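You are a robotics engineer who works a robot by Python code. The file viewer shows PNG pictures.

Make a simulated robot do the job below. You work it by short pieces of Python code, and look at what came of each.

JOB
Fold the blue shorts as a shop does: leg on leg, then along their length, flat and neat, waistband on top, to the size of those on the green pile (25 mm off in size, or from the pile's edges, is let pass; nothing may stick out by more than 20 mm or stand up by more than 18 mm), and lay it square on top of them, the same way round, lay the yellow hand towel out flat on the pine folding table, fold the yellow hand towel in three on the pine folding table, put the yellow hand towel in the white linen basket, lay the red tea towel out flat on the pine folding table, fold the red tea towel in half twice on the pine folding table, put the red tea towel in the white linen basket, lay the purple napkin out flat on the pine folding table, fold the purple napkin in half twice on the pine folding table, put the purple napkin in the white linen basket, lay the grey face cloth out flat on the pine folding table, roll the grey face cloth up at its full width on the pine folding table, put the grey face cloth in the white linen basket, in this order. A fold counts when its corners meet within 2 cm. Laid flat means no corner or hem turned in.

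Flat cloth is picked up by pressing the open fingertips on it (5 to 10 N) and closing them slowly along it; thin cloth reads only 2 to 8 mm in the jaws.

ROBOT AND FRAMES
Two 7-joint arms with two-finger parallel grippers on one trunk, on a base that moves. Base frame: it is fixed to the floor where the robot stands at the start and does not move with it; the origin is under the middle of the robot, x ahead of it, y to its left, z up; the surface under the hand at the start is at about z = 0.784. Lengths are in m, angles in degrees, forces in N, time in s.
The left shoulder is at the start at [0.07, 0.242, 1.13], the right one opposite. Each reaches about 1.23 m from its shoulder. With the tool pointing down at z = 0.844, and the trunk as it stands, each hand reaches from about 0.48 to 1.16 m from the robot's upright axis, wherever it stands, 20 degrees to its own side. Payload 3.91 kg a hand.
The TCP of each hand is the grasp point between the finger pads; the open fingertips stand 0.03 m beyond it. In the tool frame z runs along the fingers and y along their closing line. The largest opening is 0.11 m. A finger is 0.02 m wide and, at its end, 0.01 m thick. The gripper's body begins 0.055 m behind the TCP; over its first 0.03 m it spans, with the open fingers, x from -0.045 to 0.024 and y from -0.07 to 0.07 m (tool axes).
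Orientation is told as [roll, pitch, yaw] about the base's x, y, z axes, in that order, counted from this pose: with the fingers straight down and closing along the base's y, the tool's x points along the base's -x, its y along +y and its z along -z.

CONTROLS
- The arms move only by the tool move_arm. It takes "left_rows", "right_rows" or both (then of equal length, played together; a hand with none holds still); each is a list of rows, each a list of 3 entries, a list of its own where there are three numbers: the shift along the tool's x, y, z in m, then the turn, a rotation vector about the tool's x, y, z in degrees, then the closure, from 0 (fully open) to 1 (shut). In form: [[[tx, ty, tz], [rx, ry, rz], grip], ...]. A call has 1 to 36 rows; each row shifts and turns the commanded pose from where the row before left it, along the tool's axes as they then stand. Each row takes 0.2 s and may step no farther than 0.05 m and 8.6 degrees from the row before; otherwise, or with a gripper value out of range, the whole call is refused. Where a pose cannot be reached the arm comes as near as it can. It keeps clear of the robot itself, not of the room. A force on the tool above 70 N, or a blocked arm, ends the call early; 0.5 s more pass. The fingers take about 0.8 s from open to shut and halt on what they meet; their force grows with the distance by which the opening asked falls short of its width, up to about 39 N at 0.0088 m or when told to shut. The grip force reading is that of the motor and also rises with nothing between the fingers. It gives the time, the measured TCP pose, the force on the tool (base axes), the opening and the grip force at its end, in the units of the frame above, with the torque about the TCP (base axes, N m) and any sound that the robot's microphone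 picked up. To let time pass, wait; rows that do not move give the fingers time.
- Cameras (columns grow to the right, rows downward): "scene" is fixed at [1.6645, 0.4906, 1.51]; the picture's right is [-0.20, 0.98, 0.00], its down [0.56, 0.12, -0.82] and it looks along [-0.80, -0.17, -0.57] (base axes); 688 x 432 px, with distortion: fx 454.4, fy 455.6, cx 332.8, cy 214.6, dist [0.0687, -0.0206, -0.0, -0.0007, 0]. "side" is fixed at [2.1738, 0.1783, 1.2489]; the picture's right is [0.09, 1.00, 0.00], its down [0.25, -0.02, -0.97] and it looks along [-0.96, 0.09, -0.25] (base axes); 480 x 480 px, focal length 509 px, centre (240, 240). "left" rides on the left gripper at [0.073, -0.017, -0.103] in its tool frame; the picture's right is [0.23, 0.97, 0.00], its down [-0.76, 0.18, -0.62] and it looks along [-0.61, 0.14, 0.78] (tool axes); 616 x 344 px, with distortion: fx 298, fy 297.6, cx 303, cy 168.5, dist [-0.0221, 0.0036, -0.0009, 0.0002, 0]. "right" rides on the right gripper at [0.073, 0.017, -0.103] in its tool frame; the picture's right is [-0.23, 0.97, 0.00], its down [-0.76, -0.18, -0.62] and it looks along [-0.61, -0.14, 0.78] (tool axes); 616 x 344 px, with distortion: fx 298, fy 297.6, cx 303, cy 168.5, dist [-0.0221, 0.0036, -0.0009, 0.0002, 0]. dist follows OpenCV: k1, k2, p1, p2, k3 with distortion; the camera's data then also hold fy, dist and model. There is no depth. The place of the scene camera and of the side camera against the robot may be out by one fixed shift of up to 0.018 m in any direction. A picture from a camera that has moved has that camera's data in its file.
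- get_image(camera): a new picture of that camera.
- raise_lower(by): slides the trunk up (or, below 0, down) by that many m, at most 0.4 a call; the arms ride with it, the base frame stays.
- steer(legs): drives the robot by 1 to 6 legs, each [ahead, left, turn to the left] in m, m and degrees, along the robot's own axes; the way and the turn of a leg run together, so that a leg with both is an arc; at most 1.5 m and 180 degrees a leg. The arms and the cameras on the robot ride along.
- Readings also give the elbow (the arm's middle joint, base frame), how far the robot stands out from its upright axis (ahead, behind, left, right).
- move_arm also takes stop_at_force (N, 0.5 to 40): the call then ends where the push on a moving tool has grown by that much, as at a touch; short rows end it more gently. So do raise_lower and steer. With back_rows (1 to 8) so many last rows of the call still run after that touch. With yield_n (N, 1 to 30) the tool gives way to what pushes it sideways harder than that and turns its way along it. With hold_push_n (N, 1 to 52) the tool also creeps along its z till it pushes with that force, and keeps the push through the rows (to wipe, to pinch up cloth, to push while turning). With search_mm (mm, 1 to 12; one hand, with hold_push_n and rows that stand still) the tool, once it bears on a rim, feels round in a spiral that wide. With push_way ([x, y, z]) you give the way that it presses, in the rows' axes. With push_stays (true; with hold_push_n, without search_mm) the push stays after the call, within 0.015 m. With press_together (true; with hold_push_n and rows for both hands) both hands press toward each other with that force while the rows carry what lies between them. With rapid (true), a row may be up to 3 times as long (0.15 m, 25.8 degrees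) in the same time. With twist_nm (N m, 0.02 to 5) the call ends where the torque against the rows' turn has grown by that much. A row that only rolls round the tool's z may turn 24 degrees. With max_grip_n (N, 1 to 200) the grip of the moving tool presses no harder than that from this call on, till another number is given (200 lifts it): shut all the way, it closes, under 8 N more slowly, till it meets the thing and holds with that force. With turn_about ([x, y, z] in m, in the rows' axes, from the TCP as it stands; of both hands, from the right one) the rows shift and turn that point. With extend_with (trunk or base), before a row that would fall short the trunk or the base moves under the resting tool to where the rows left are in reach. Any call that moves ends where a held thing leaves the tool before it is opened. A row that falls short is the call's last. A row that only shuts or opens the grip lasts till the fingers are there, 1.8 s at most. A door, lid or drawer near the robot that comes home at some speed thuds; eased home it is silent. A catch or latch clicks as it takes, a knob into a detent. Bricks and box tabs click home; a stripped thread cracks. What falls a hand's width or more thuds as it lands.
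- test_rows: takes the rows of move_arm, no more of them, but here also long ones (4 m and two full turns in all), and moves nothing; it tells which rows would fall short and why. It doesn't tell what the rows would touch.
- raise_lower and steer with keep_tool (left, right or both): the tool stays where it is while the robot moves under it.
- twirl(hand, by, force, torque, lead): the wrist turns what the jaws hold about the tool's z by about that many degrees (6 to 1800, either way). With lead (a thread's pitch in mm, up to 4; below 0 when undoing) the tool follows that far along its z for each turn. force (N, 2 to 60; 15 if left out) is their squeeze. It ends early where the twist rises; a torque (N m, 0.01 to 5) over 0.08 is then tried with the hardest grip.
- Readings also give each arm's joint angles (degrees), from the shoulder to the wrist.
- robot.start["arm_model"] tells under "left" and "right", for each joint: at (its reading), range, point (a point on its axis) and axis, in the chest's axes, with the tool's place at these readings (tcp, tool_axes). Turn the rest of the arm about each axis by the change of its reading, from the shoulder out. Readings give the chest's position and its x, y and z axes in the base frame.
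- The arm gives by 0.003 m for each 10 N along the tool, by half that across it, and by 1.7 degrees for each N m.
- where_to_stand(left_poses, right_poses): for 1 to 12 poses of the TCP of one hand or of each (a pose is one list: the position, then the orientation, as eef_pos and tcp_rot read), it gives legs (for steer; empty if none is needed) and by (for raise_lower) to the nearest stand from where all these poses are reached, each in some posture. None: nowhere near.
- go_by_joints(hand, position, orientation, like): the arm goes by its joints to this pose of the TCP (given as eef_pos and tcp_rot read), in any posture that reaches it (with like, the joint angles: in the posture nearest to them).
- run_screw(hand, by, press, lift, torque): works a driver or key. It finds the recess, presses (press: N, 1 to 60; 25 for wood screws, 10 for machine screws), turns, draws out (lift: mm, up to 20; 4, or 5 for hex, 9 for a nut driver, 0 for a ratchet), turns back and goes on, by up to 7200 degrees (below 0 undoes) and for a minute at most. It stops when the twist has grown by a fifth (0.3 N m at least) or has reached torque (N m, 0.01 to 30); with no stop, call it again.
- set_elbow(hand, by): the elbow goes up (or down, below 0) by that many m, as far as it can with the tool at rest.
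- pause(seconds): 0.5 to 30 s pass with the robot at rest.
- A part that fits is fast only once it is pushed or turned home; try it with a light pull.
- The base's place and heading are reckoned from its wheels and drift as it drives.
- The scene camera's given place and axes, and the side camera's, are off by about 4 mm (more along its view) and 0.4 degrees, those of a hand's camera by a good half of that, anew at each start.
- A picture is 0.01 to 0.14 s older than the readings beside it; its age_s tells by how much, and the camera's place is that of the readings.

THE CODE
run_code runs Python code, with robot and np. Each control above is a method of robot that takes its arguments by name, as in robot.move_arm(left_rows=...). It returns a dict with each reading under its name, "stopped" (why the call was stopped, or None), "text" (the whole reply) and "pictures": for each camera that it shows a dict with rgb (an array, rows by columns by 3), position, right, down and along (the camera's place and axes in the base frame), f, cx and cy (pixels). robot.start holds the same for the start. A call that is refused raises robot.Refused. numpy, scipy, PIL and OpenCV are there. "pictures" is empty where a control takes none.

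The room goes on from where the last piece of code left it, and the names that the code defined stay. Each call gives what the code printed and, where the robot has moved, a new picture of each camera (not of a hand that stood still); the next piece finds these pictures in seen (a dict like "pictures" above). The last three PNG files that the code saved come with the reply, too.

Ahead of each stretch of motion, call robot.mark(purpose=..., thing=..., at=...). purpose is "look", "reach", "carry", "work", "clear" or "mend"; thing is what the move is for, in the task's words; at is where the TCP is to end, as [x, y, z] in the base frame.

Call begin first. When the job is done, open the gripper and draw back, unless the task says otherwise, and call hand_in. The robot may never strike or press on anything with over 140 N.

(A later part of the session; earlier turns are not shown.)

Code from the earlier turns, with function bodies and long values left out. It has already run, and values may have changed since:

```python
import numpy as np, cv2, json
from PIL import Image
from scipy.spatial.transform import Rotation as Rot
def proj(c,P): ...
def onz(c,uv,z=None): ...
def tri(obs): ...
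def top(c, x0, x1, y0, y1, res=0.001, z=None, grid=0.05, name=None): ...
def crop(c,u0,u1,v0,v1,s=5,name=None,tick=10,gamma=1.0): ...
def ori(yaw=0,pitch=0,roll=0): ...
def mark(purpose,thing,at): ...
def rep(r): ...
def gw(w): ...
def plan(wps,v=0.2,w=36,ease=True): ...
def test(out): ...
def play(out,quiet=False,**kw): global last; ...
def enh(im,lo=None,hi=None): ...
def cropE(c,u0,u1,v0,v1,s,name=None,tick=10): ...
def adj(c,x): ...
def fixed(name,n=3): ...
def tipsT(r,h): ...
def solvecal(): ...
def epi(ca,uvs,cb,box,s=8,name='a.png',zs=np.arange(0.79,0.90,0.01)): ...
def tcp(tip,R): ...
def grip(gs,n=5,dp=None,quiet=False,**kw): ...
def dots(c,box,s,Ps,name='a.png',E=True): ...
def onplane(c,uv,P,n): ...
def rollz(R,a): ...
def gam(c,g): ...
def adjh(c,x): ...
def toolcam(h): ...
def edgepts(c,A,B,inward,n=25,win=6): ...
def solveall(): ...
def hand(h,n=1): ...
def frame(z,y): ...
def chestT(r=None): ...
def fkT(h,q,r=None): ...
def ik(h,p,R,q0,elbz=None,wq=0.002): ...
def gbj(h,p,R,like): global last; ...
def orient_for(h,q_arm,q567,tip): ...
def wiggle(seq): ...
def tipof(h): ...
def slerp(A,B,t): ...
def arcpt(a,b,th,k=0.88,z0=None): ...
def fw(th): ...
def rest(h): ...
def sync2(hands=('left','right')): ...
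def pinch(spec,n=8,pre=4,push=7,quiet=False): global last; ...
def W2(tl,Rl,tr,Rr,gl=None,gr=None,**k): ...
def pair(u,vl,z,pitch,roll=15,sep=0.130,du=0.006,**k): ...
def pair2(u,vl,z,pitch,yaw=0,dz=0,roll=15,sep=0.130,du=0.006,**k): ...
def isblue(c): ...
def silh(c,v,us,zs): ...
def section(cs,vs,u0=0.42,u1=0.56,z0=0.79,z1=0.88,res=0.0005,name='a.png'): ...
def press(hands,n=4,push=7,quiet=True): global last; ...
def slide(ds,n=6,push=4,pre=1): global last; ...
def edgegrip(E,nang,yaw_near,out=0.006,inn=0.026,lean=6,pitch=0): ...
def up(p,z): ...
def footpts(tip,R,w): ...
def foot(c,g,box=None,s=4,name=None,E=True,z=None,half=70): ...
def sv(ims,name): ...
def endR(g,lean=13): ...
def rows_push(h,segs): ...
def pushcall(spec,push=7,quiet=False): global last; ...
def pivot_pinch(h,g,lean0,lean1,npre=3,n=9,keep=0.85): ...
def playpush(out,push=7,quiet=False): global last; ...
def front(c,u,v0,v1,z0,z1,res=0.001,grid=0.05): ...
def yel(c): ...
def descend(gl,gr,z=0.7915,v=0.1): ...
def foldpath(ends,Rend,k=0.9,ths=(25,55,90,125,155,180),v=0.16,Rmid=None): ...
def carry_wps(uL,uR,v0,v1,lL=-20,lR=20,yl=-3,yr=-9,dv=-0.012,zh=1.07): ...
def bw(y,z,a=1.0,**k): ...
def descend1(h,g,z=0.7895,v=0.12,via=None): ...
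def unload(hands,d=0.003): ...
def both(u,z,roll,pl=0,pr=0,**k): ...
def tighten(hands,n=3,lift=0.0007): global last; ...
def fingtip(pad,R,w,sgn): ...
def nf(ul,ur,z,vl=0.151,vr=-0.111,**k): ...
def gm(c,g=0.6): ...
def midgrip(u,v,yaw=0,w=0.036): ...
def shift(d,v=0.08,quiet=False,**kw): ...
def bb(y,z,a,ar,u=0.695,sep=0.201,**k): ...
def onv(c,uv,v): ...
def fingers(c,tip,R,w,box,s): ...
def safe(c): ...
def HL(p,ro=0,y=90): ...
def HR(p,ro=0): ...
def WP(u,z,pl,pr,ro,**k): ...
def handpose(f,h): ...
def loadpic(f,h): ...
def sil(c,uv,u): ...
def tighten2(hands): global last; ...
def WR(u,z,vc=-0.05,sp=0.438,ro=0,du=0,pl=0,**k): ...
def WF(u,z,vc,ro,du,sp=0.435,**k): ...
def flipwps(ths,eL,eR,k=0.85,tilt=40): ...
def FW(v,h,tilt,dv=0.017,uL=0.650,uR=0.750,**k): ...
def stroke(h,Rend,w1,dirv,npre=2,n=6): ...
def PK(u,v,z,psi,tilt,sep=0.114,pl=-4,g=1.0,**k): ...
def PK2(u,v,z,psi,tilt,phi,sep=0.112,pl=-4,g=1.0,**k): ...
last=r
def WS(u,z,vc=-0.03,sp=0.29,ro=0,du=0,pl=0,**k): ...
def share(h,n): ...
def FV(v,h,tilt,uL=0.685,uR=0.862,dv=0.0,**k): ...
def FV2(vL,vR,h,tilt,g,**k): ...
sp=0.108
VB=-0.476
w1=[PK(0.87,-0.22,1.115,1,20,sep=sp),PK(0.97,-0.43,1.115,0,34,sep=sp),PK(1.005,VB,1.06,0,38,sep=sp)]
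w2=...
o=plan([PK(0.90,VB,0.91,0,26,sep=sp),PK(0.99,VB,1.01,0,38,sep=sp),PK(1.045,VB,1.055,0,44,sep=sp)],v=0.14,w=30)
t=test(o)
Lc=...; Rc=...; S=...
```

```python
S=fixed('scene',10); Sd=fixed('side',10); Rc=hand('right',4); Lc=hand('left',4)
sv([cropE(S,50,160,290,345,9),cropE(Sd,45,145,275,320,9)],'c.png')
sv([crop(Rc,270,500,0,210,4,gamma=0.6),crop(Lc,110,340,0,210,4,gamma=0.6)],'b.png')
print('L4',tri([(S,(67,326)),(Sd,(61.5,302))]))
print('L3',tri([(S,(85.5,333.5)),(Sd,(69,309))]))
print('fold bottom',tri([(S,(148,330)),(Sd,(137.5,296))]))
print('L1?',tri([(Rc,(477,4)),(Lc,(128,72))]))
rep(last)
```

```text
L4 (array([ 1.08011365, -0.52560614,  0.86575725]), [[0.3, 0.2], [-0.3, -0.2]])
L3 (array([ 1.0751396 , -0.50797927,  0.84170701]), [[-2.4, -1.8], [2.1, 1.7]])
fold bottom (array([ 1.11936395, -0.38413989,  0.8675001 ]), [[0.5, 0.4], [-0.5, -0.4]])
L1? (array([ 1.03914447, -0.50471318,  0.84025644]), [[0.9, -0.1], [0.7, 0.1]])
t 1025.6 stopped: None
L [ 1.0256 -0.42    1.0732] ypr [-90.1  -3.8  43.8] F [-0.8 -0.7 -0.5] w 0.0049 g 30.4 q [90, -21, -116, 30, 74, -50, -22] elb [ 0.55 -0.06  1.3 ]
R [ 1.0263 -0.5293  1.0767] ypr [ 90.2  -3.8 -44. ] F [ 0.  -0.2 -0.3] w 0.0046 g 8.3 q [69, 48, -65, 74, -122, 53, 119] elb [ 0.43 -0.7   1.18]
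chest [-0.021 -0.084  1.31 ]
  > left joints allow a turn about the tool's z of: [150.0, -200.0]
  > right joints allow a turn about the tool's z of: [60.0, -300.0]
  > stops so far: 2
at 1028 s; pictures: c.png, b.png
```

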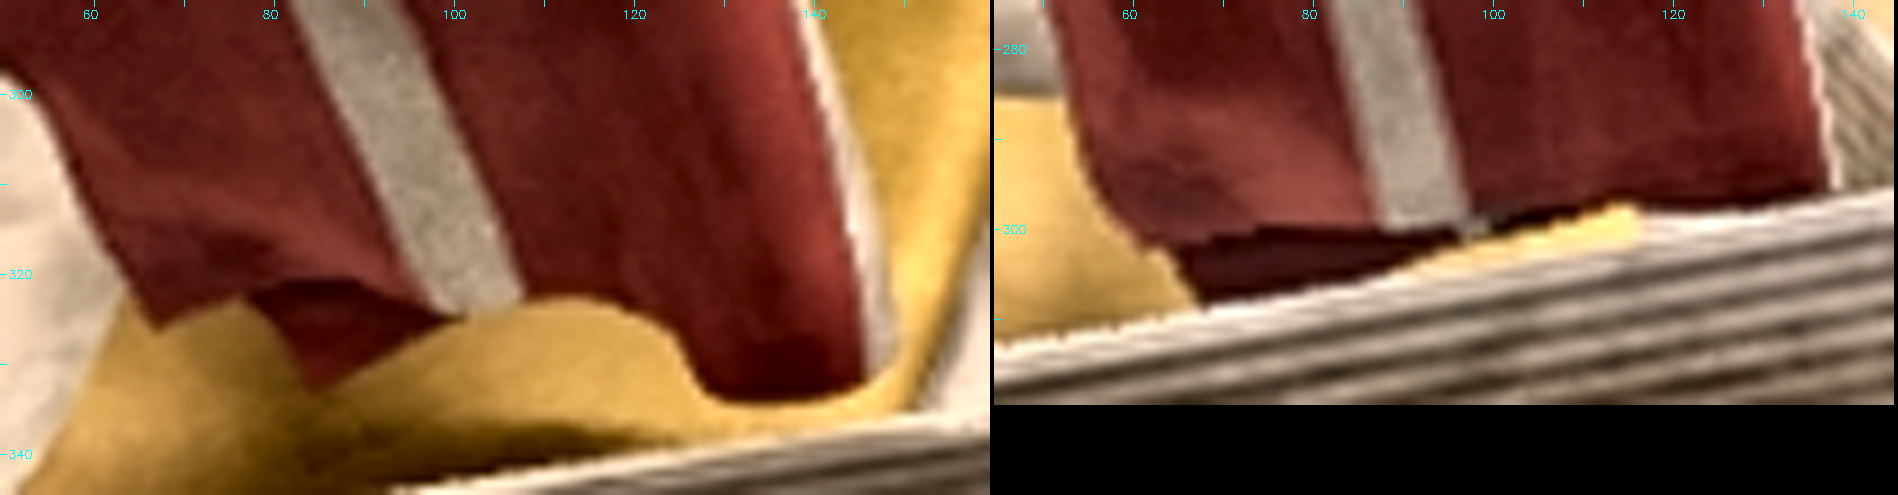

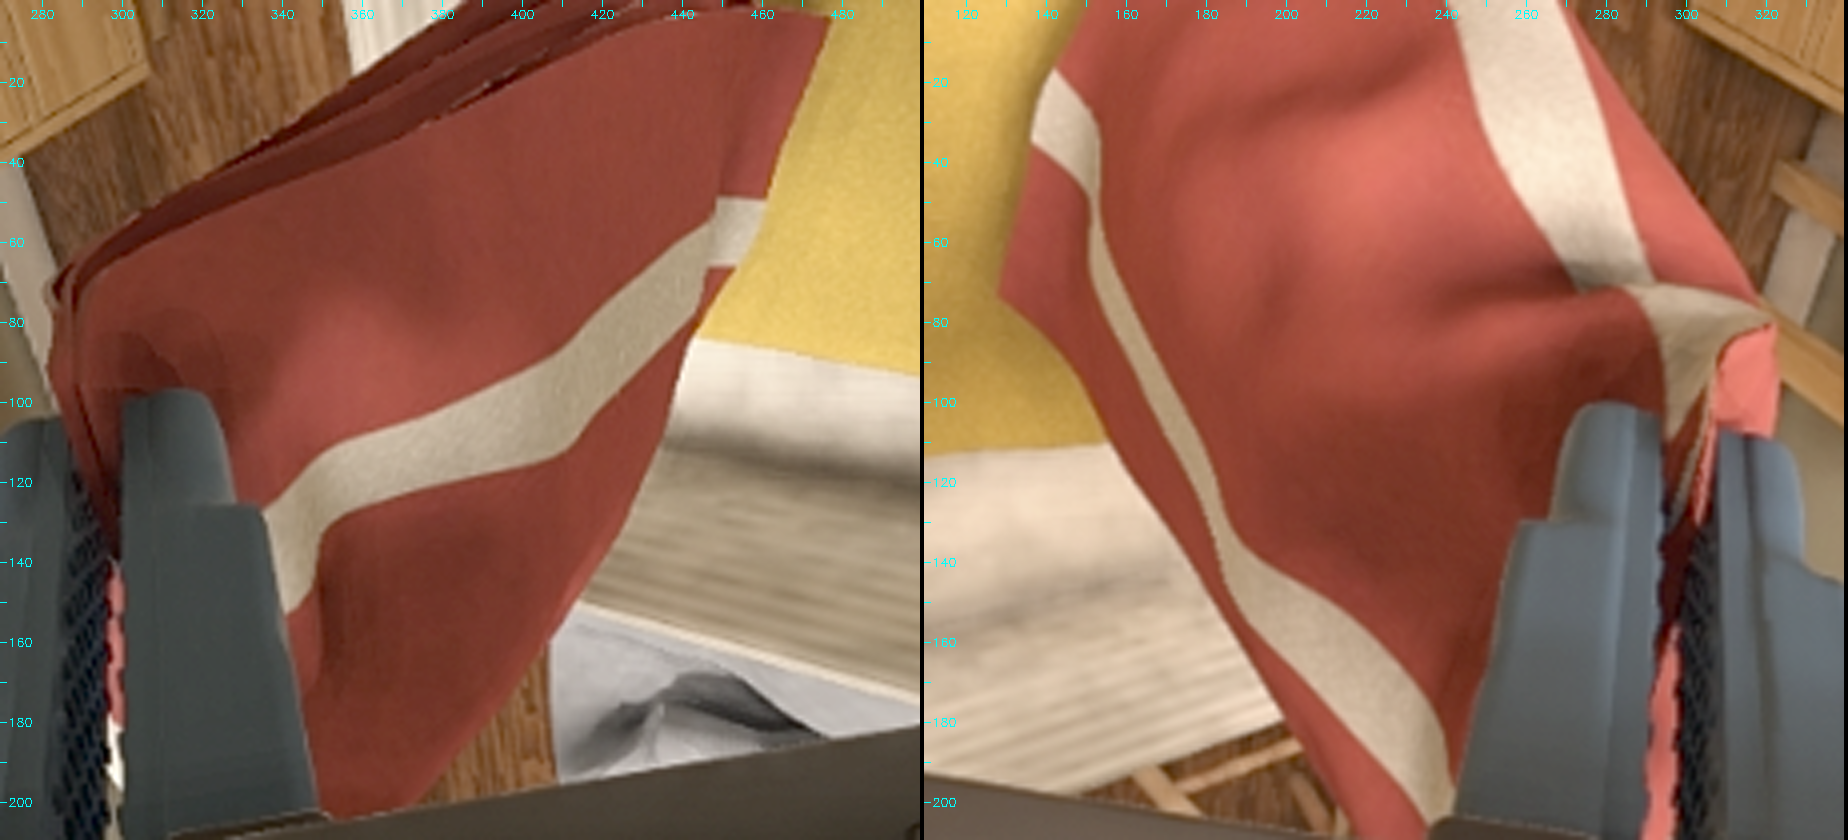

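```python
sync2()
def PKL(u,z,tl,tr=None,pll=-4,**k):
    tr=tl if tr is None else tr
    return W2([u,VB+sp/2,z],ori(-90,pll,tl),[u,VB-sp/2,z],ori(-270,-4,-tr),1.0,1.0,**k)
wA=[PKL(0.93,1.085,24),PKL(0.812,1.06,0)]
wB=[PKL(0.815,1.022,0),PKL(0.852,1.0,4,0),PKL(0.92,0.925,24,5),PKL(0.975,0.86,38,15),PKL(0.998,0.838,44,20)]
print(test(plan(wA+wB,v=0.14,w=30))[:400])
mark('mend','red tea towel',tcp([0.998,VB-sp/2,0.838],ori(-270,-4,-20)))
o=plan(wA,v=0.13,w=28)
t=test(o)
if t.startswith('every'):
    play(o)
    S=fixed('scene',8); Sd=fixed('side',8); Rc=hand('right',2); Lc=hand('left',2)
    sv([crop(S,40,190,150,300,6,gamma=0.7),crop(Sd,10,130,165,310,6,gamma=0.7)],'c.png')
```

```text
every row is in reach
t 1030.4 stopped: None
L [ 0.8135 -0.421   1.0896] ypr [-89.8  -3.9  -0. ] F [-0.3 -0.5 -0.2] w 0.0048 g 30.1 q [94, -10, -101, 56, 102, -78, -25] elb [0.58 0.03 1.34]
R [ 0.8108 -0.5318  1.0919] ypr [89.7 -3.8 -0.3] F [-0.4  0.1 -0.6] w 0.0046 g 9.2 q [73, 57, -68, 89, -96, 95, 121] elb [ 0.36 -0.75  1.22]
chest [-0.021 -0.084  1.307]
  > left joints allow a turn about the tool's z of: [140.0, -200.0]
  > right joints allow a turn about the tool's z of: [50.0, -290.0]
  > stops so far: 2
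at 1032 s; pictures: scene, right, left, side, c.png
```

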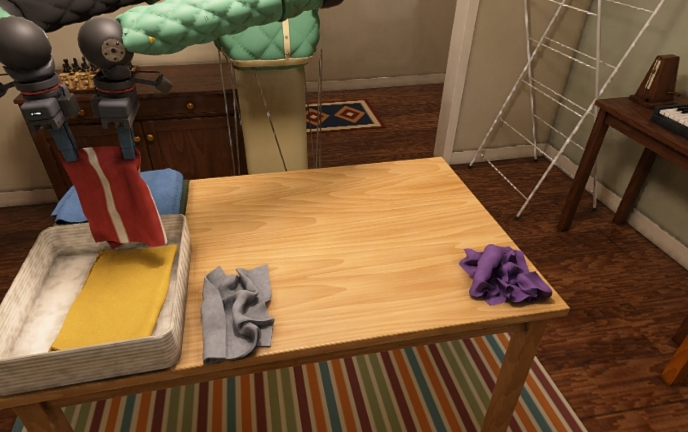

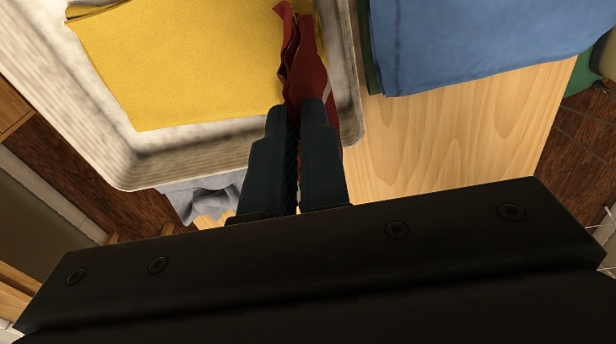

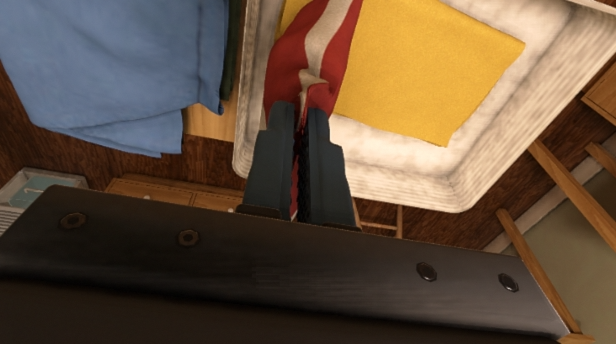

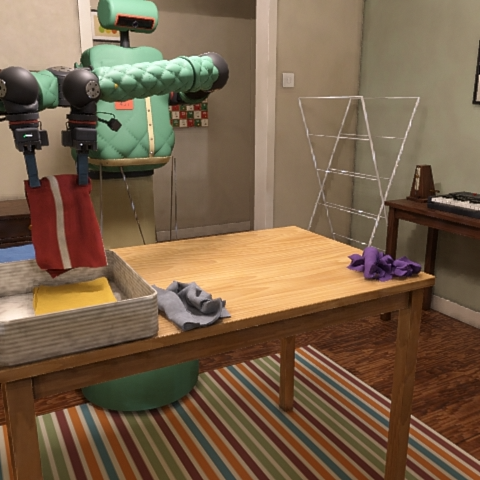

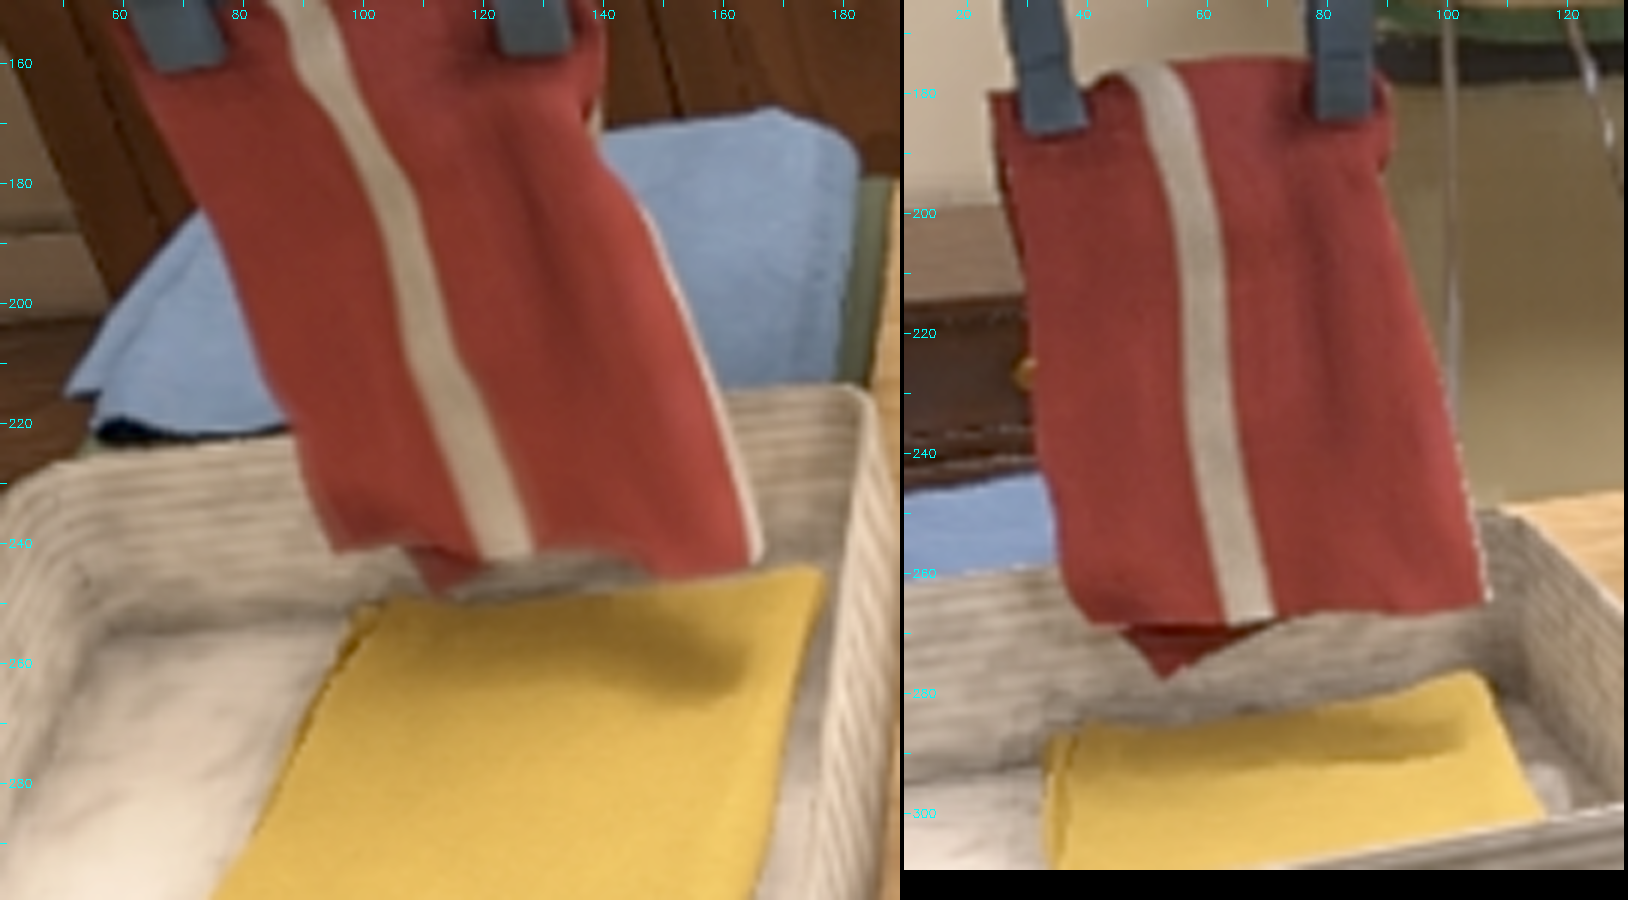

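```python
print('L4',tri([(S,(95,241.5)),(Sd,(42,268.5))]))
print('L3',tri([(S,(113,249.5)),(Sd,(53,277.5))]))
sync2()
def PK3(u,v,z,phi,tl=0,tr=0,pl=None,pr=None,sep=0.107,**k):
    d=np.array([0,np.cos(np.radians(phi)),np.sin(np.radians(phi))]); c=np.array([u,v,z])
    pl=phi-4 if pl is None else pl; pr=phi+4 if pr is None else pr
    Q=lambda a: Rot.from_rotvec([np.radians(a),0,0]).as_matrix()
    return W2(c+d*sep/2,Q(pl)@ori(-90,0,tl),c-d*sep/2,Q(pr)@ori(-270,0,-tr),1.0,1.0,**k)
for (v_,phi,pl_) in [(-0.50,28,24),(-0.50,28,12),(-0.48,28,24),(-0.48,28,12),(-0.45,28,24),(-0.40,28,24)]:
    print(v_,phi,pl_,test(plan([PK3(0.815,v_,1.08,phi,pl=pl_)]))[:160])
```

```text
L4 (array([ 0.83544444, -0.53463753,  0.86630603]), [[0.7, 0.6], [-0.6, -0.5]])
L3 (array([ 0.8269387 , -0.50946787,  0.83522182]), [[-0.3, -0.2], [0.2, 0.2]])
-0.5 28 24 left hand would fall short: row 4, 5 (row 4: joint 2 at its end (1 is at the shoulder); short by 0.014 m and 6.0 degrees; no clear posture reaches the last pose
-0.5 28 12 every row is in reach
-0.48 28 24 left hand would fall short: row 4, 5 (row 4: joint 2 at its end (1 is at the shoulder); short by 0.005 m and 3.0 degrees; no clear posture reaches the last pose
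-0.48 28 12 every row is in reach
-0.45 28 24 every row is in reach
-0.4 28 24 every row is in reach
at 1032 s; pictures: scene, side
```

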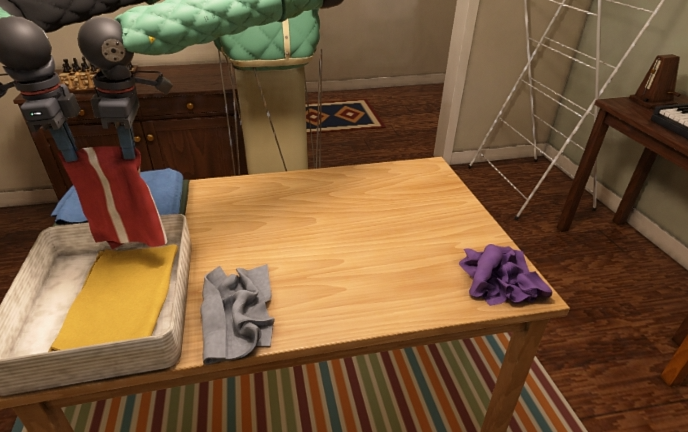

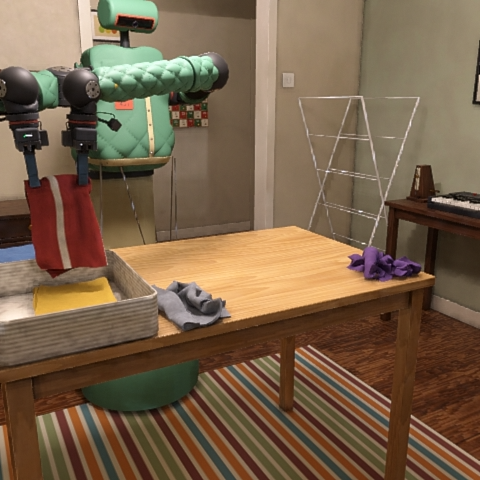

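```python
mark('carry','red tea towel',tcp([0.815,VB-sp/2,0.828],ori(-270,-4,-15)))
w=[PKL(0.95,1.075,28),PKL(1.04,1.048,43),dict(PKL(1.03,1.021,43),v=0.06),dict(PKL(0.975,1.005,42),v=0.08),dict(PKL(0.915,0.965,40),v=0.1),dict(PKL(0.86,0.90,33),v=0.1),dict(PKL(0.824,0.845,20),v=0.08),dict(PKL(0.816,0.83,15),v=0.05)]
o=plan(w,v=0.13,w=28)
t=test(o); print(len(o['left']),t[:300])
if t.startswith('every'):
    play(o)
    S=fixed('scene',8); Sd=fixed('side',6); Rc=hand('right',2); Lc=hand('left',2)
    sv([crop(S,50,190,220,345,7,gamma=0.7),crop(Rc,40,330,40,220,3,gamma=0.7)],'c.png')
```

```text
29 every row is in reach
t 1038.4 stopped: None
L [ 0.8097 -0.4211  0.8611] ypr [-90.   -4.2  14.9] F [ 0.2  0.1 -0.7] w 0.0047 g 29.9 q [82, -12, -113, 57, 81, -60, -14] elb [0.57 0.02 1.22]
R [ 0.806  -0.5335  0.8611] ypr [ 89.9  -4.  -14.9] F [0.1 0.9 1.2] w 0.0046 g 8.6 q [57, 58, -72, 90, -112, 65, 123] elb [ 0.33 -0.76  1.14]
chest [-0.021 -0.083  1.31 ]
  > left joints allow a turn about the tool's z of: [160.0, -190.0]
  > right joints allow a turn about the tool's z of: [50.0, -300.0]
  > stops so far: 2
  ! off left [ 0.0015 -0.0011  0.0022] 0.2
  ! off right [-0.0022 -0.0015  0.0022] 0.1
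at 1038 s; pictures: scene, right, left, side, c.png
```

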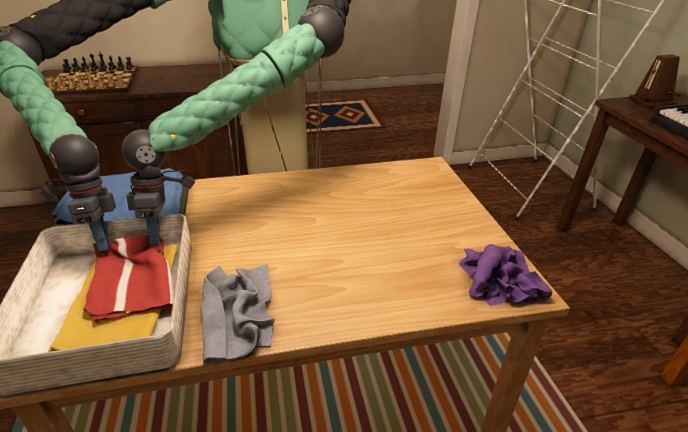

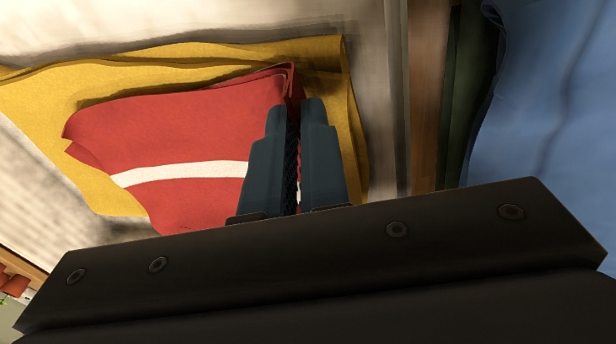

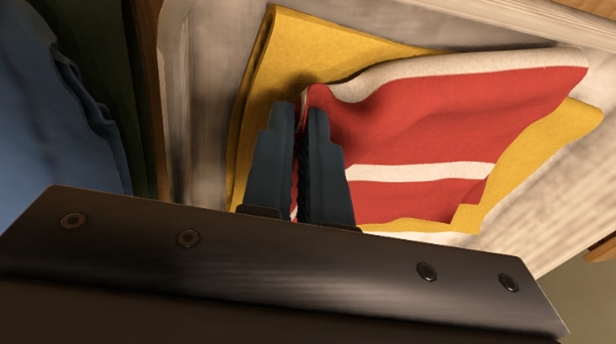

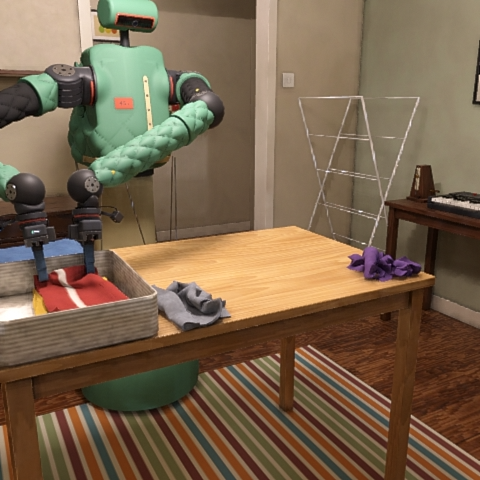

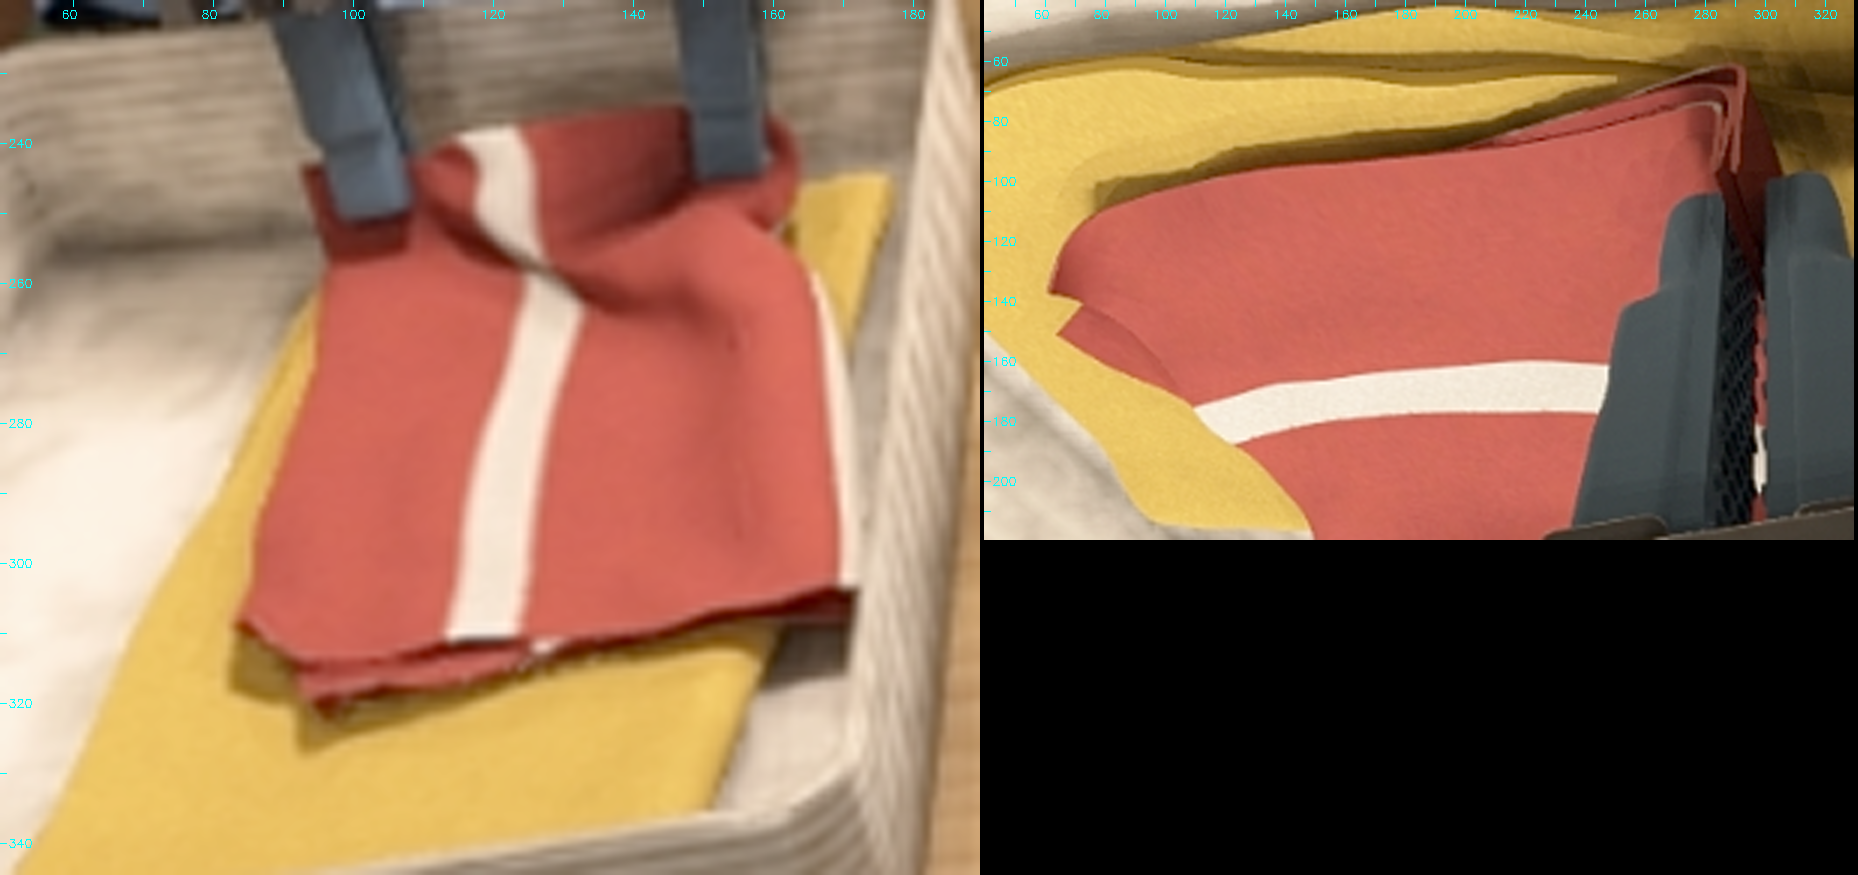

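```python
Pe,e=tri([(S,(84,308.5)),(Rc,(62,137))]); P3,e3=tri([(S,(92.5,319)),(Rc,(65,151))]); print(Pe,e,P3,e3, onz(S,np.array([[96,321]]),0.812))
sync2()
RLa,RRa=ori(-90,-4,10),ori(-270,-4,-10)
tl,tr=tipof('left'),tipof('right')
Re=ori(-292,0,-8)
mark('clear','red tea towel',tcp([Pe[0],Pe[1],0.86],Re))
o=plan([W2([0.815,tl[1],0.824],RLa,[0.815,tr[1],0.822],RRa,1.0,1.0,v=0.04),
        W2([0.803,tl[1],0.824],RLa,[0.803,tr[1],0.822],RRa,gw(0.028),gw(0.028),n=4),
        W2([0.800,tl[1]+0.002,0.885],RLa,[0.800,tr[1],0.885],RRa,v=0.1),
        W2([0.80,-0.30,0.96],ori(-75,0,5),[0.92,-0.535,0.90],ori(-284,0,-8)),
        W2([0.80,-0.20,0.98],ori(-60,0,0),[Pe[0],Pe[1],0.862],Re)],v=0.16,w=36)
t=test(o); print(t[:300])
if t.startswith('every'):
    play(o)
    S=fixed('scene',8); Rc=hand('right',3)
    sv([crop(S,50,190,220,345,7,gamma=0.7),crop(Rc,200,420,20,200,4,gamma=0.7)],'c.png')
    Image.fromarray(enh(top(Rc,0.96,1.07,-0.57,-0.46,res=0.00015,z=0.815,grid=0.02))).save('b.png')
```

```text
[ 1.0010516  -0.52808697  0.82874888] [[0.2, -0.0], [-0.4, -0.3]] [ 1.02628791 -0.50922237  0.82208074] [[-0.1, 0.1], [0.3, 0.1]] [ 1.02268951 -0.5063082   0.812     ]
every row is in reach
t 1042.4 stopped: None
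L [ 0.8018 -0.2009  1.0116] ypr [-60.2   0.2   0.3] F [-0.3  0.1  0.7] w 0.0284 g 0.0 q [93, 11, -106, 80, 96, -75, 8] elb [0.59 0.24 1.33]
R [ 0.9991 -0.5255  0.891 ] ypr [68.2 -0.1 -8. ] F [-0.6 -0.2  0.3] w 0.0274 g 0.0 q [68, 35, -72, 51, -112, 77, 127] elb [ 0.49 -0.6   1.15]
chest [-0.021 -0.081  1.308]
  > left joints allow a turn about the tool's z of: [180.0, -160.0]
  > right joints allow a turn about the tool's z of: [40.0, -300.0]
  > stops so far: 2
  ! off left [ 0.0018 -0.0009  0.0016] 0.4
at 1042 s; pictures: scene, right, left, side, c.png, b.png
```

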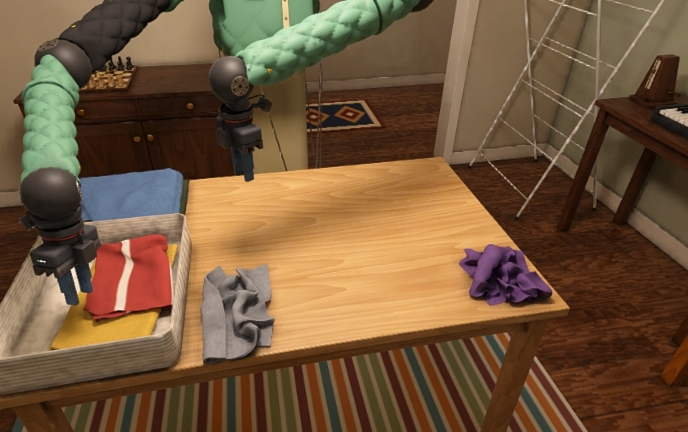

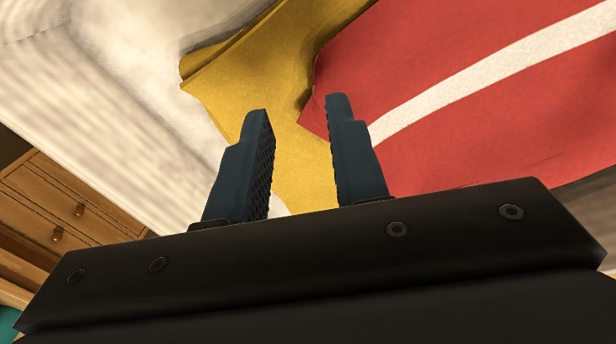

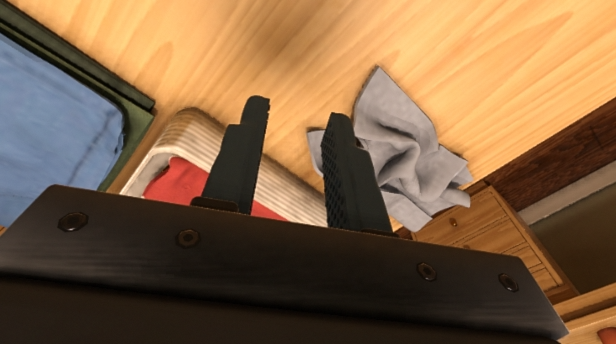

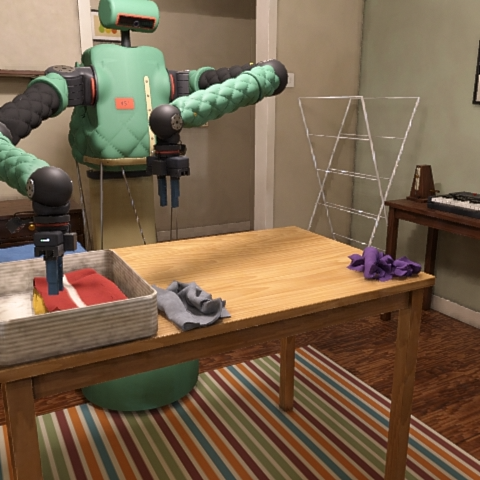

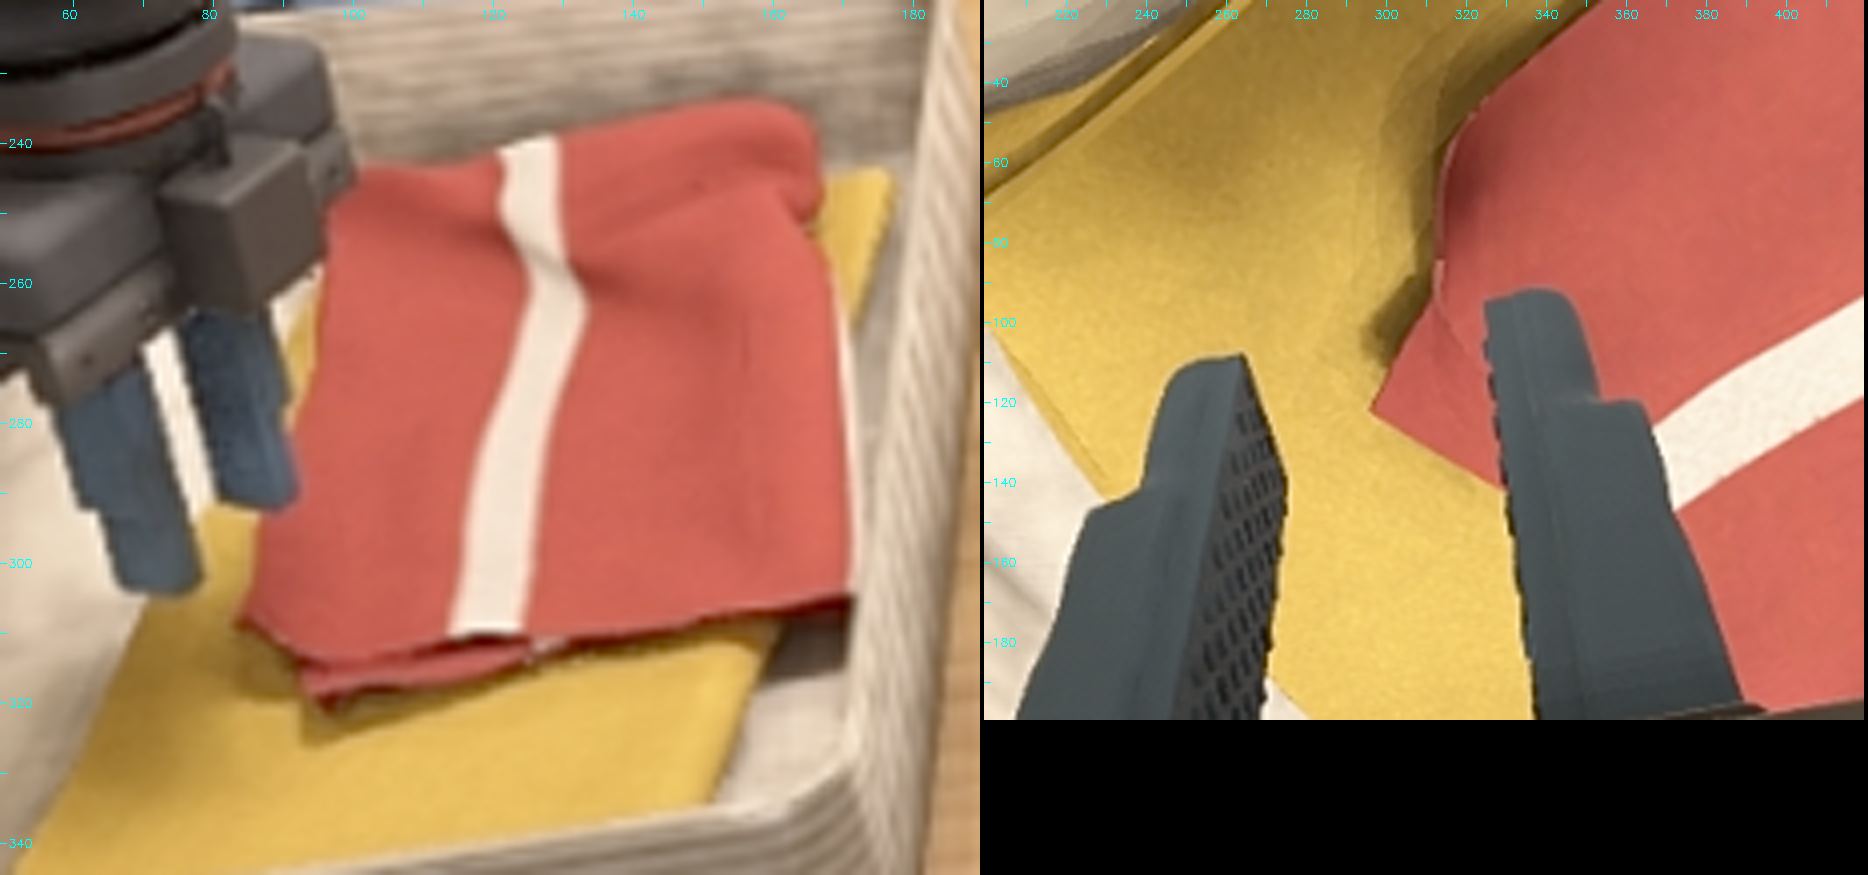

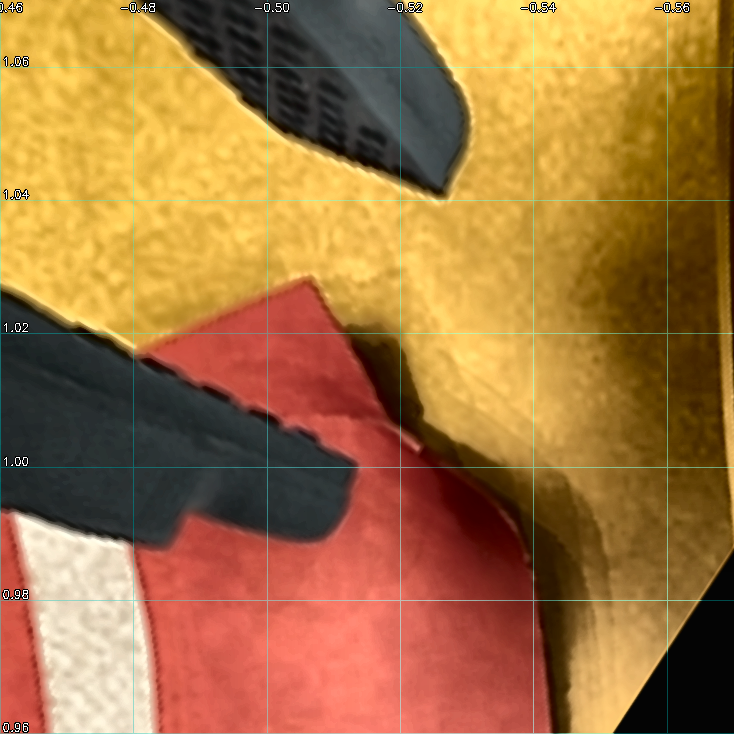

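```python
import inspect
rep(last)
cS=fixed('scene',3); cD=fixed('side',3); cR=hand('right',2); cL=hand('left',1)
Image.fromarray(cv2.resize(cS['rgb'],None,fx=2,fy=2,interpolation=cv2.INTER_CUBIC)).save('a.png')
Image.fromarray(cv2.resize(cR['rgb'],None,fx=2,fy=2,interpolation=cv2.INTER_CUBIC)).save('b.png')
```

```text
t 1042.4 stopped: None
L [ 0.8018 -0.2009  1.0116] ypr [-60.2   0.2   0.3] F [-0.3  0.1  0.7] w 0.0284 g 0.0 q [93, 11, -106, 80, 96, -75, 8] elb [0.59 0.24 1.33]
R [ 0.9991 -0.5255  0.891 ] ypr [68.2 -0.1 -8. ] F [-0.6 -0.2  0.3] w 0.0274 g 0.0 q [68, 35, -72, 51, -112, 77, 127] elb [ 0.49 -0.6   1.15]
chest [-0.021 -0.081  1.308]
  > left joints allow a turn about the tool's z of: [180.0, -160.0]
  > right joints allow a turn about the tool's z of: [40.0, -300.0]
  > stops so far: 2
at 1042 s; pictures: a.png, b.png
```

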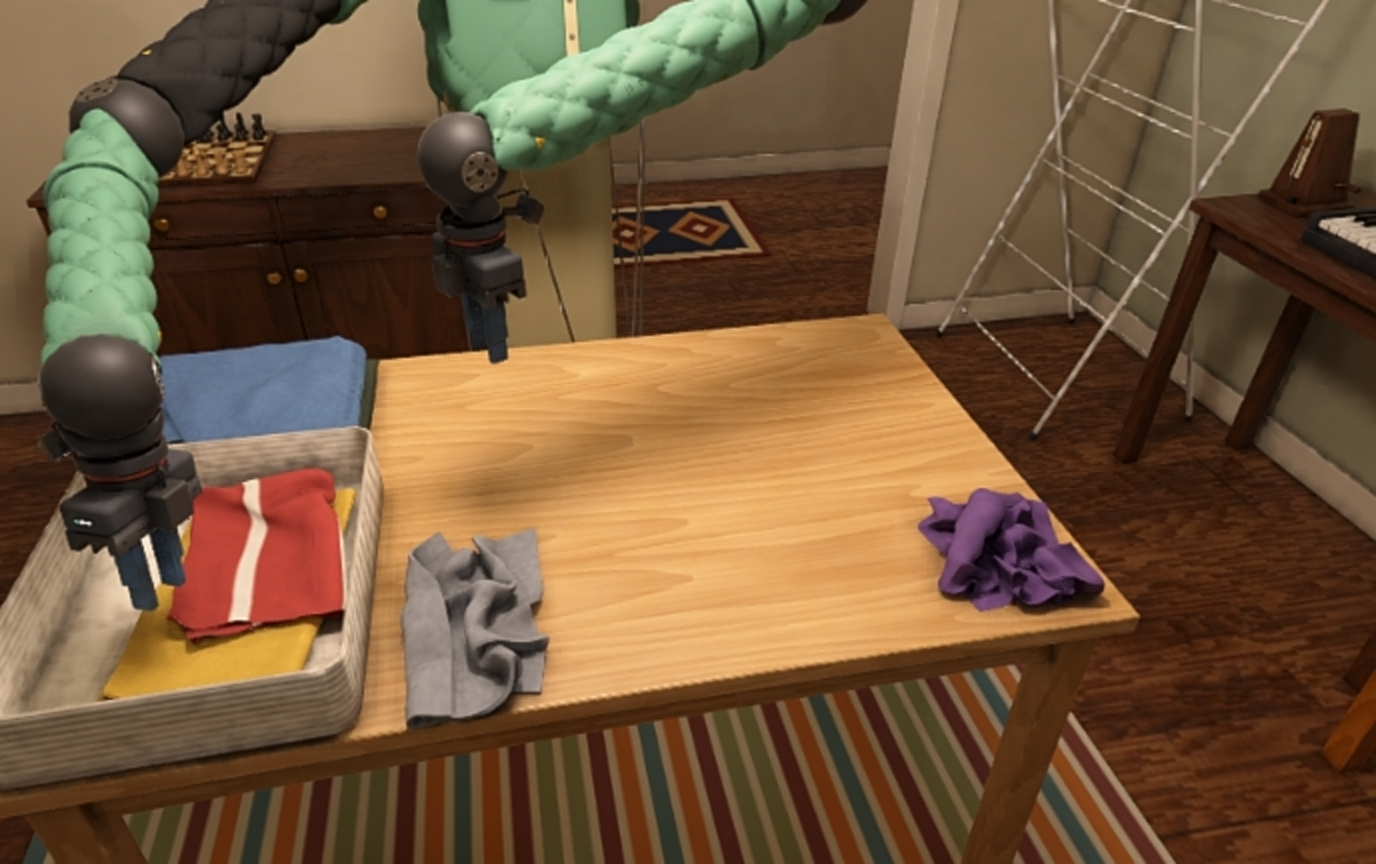

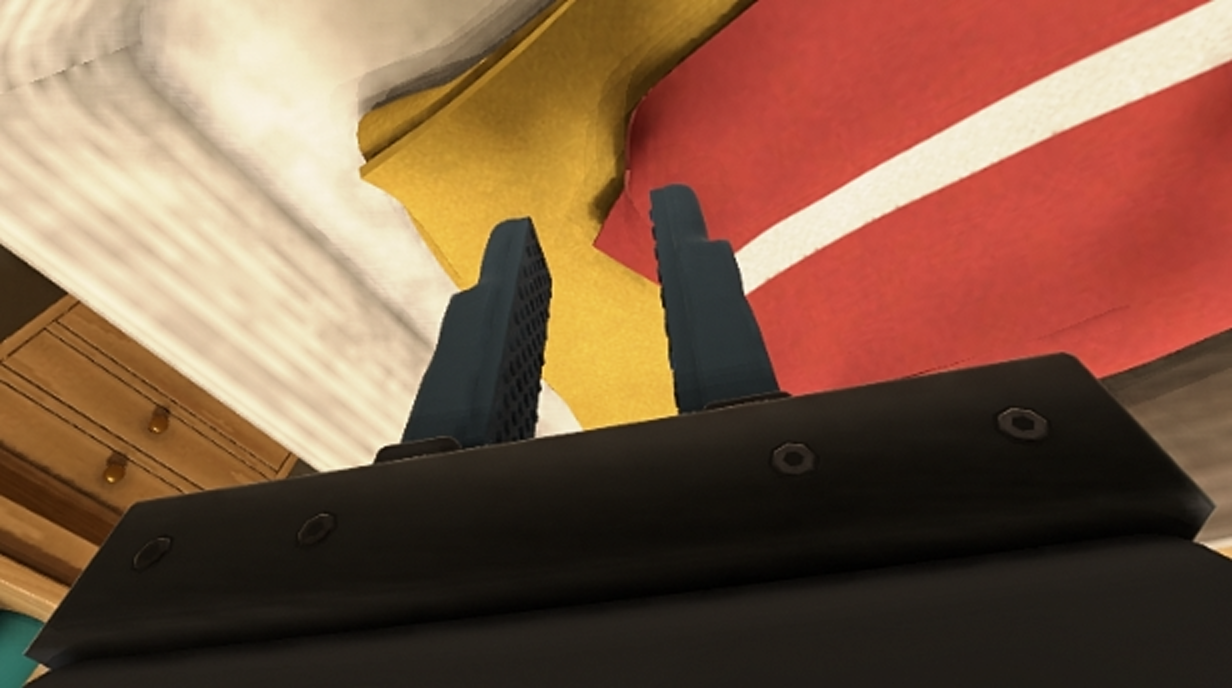

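```python
a=cropE(cR,250,380,30,160,6); b=cropE(cS,60,130,270,335,11)
sv([a,b],'a.png')
P,e=tri([(cR,(313,85)),(cS,(84,308))]); print(P.round(4),e)
P,e=tri([(cR,(297,122)),(cS,(93,319))]); print(P.round(4),e)
cropE(cD,0,160,200,340,7,'b.png')
print(proj(cD,[1.0,-0.528,0.829]), tipof('right'))
```

```text
[ 0.9989 -0.5281  0.8285] [[-1.4, -0.7], [0.5, -0.2]]
[ 1.0249 -0.5087  0.8207] [[-0.2, -0.1], [0.1, -0.0]]
[ 55.77676134 305.61403431] [ 1.0010516  -0.52808697  0.862     ]
at 1042 s; pictures: a.png, b.png
```

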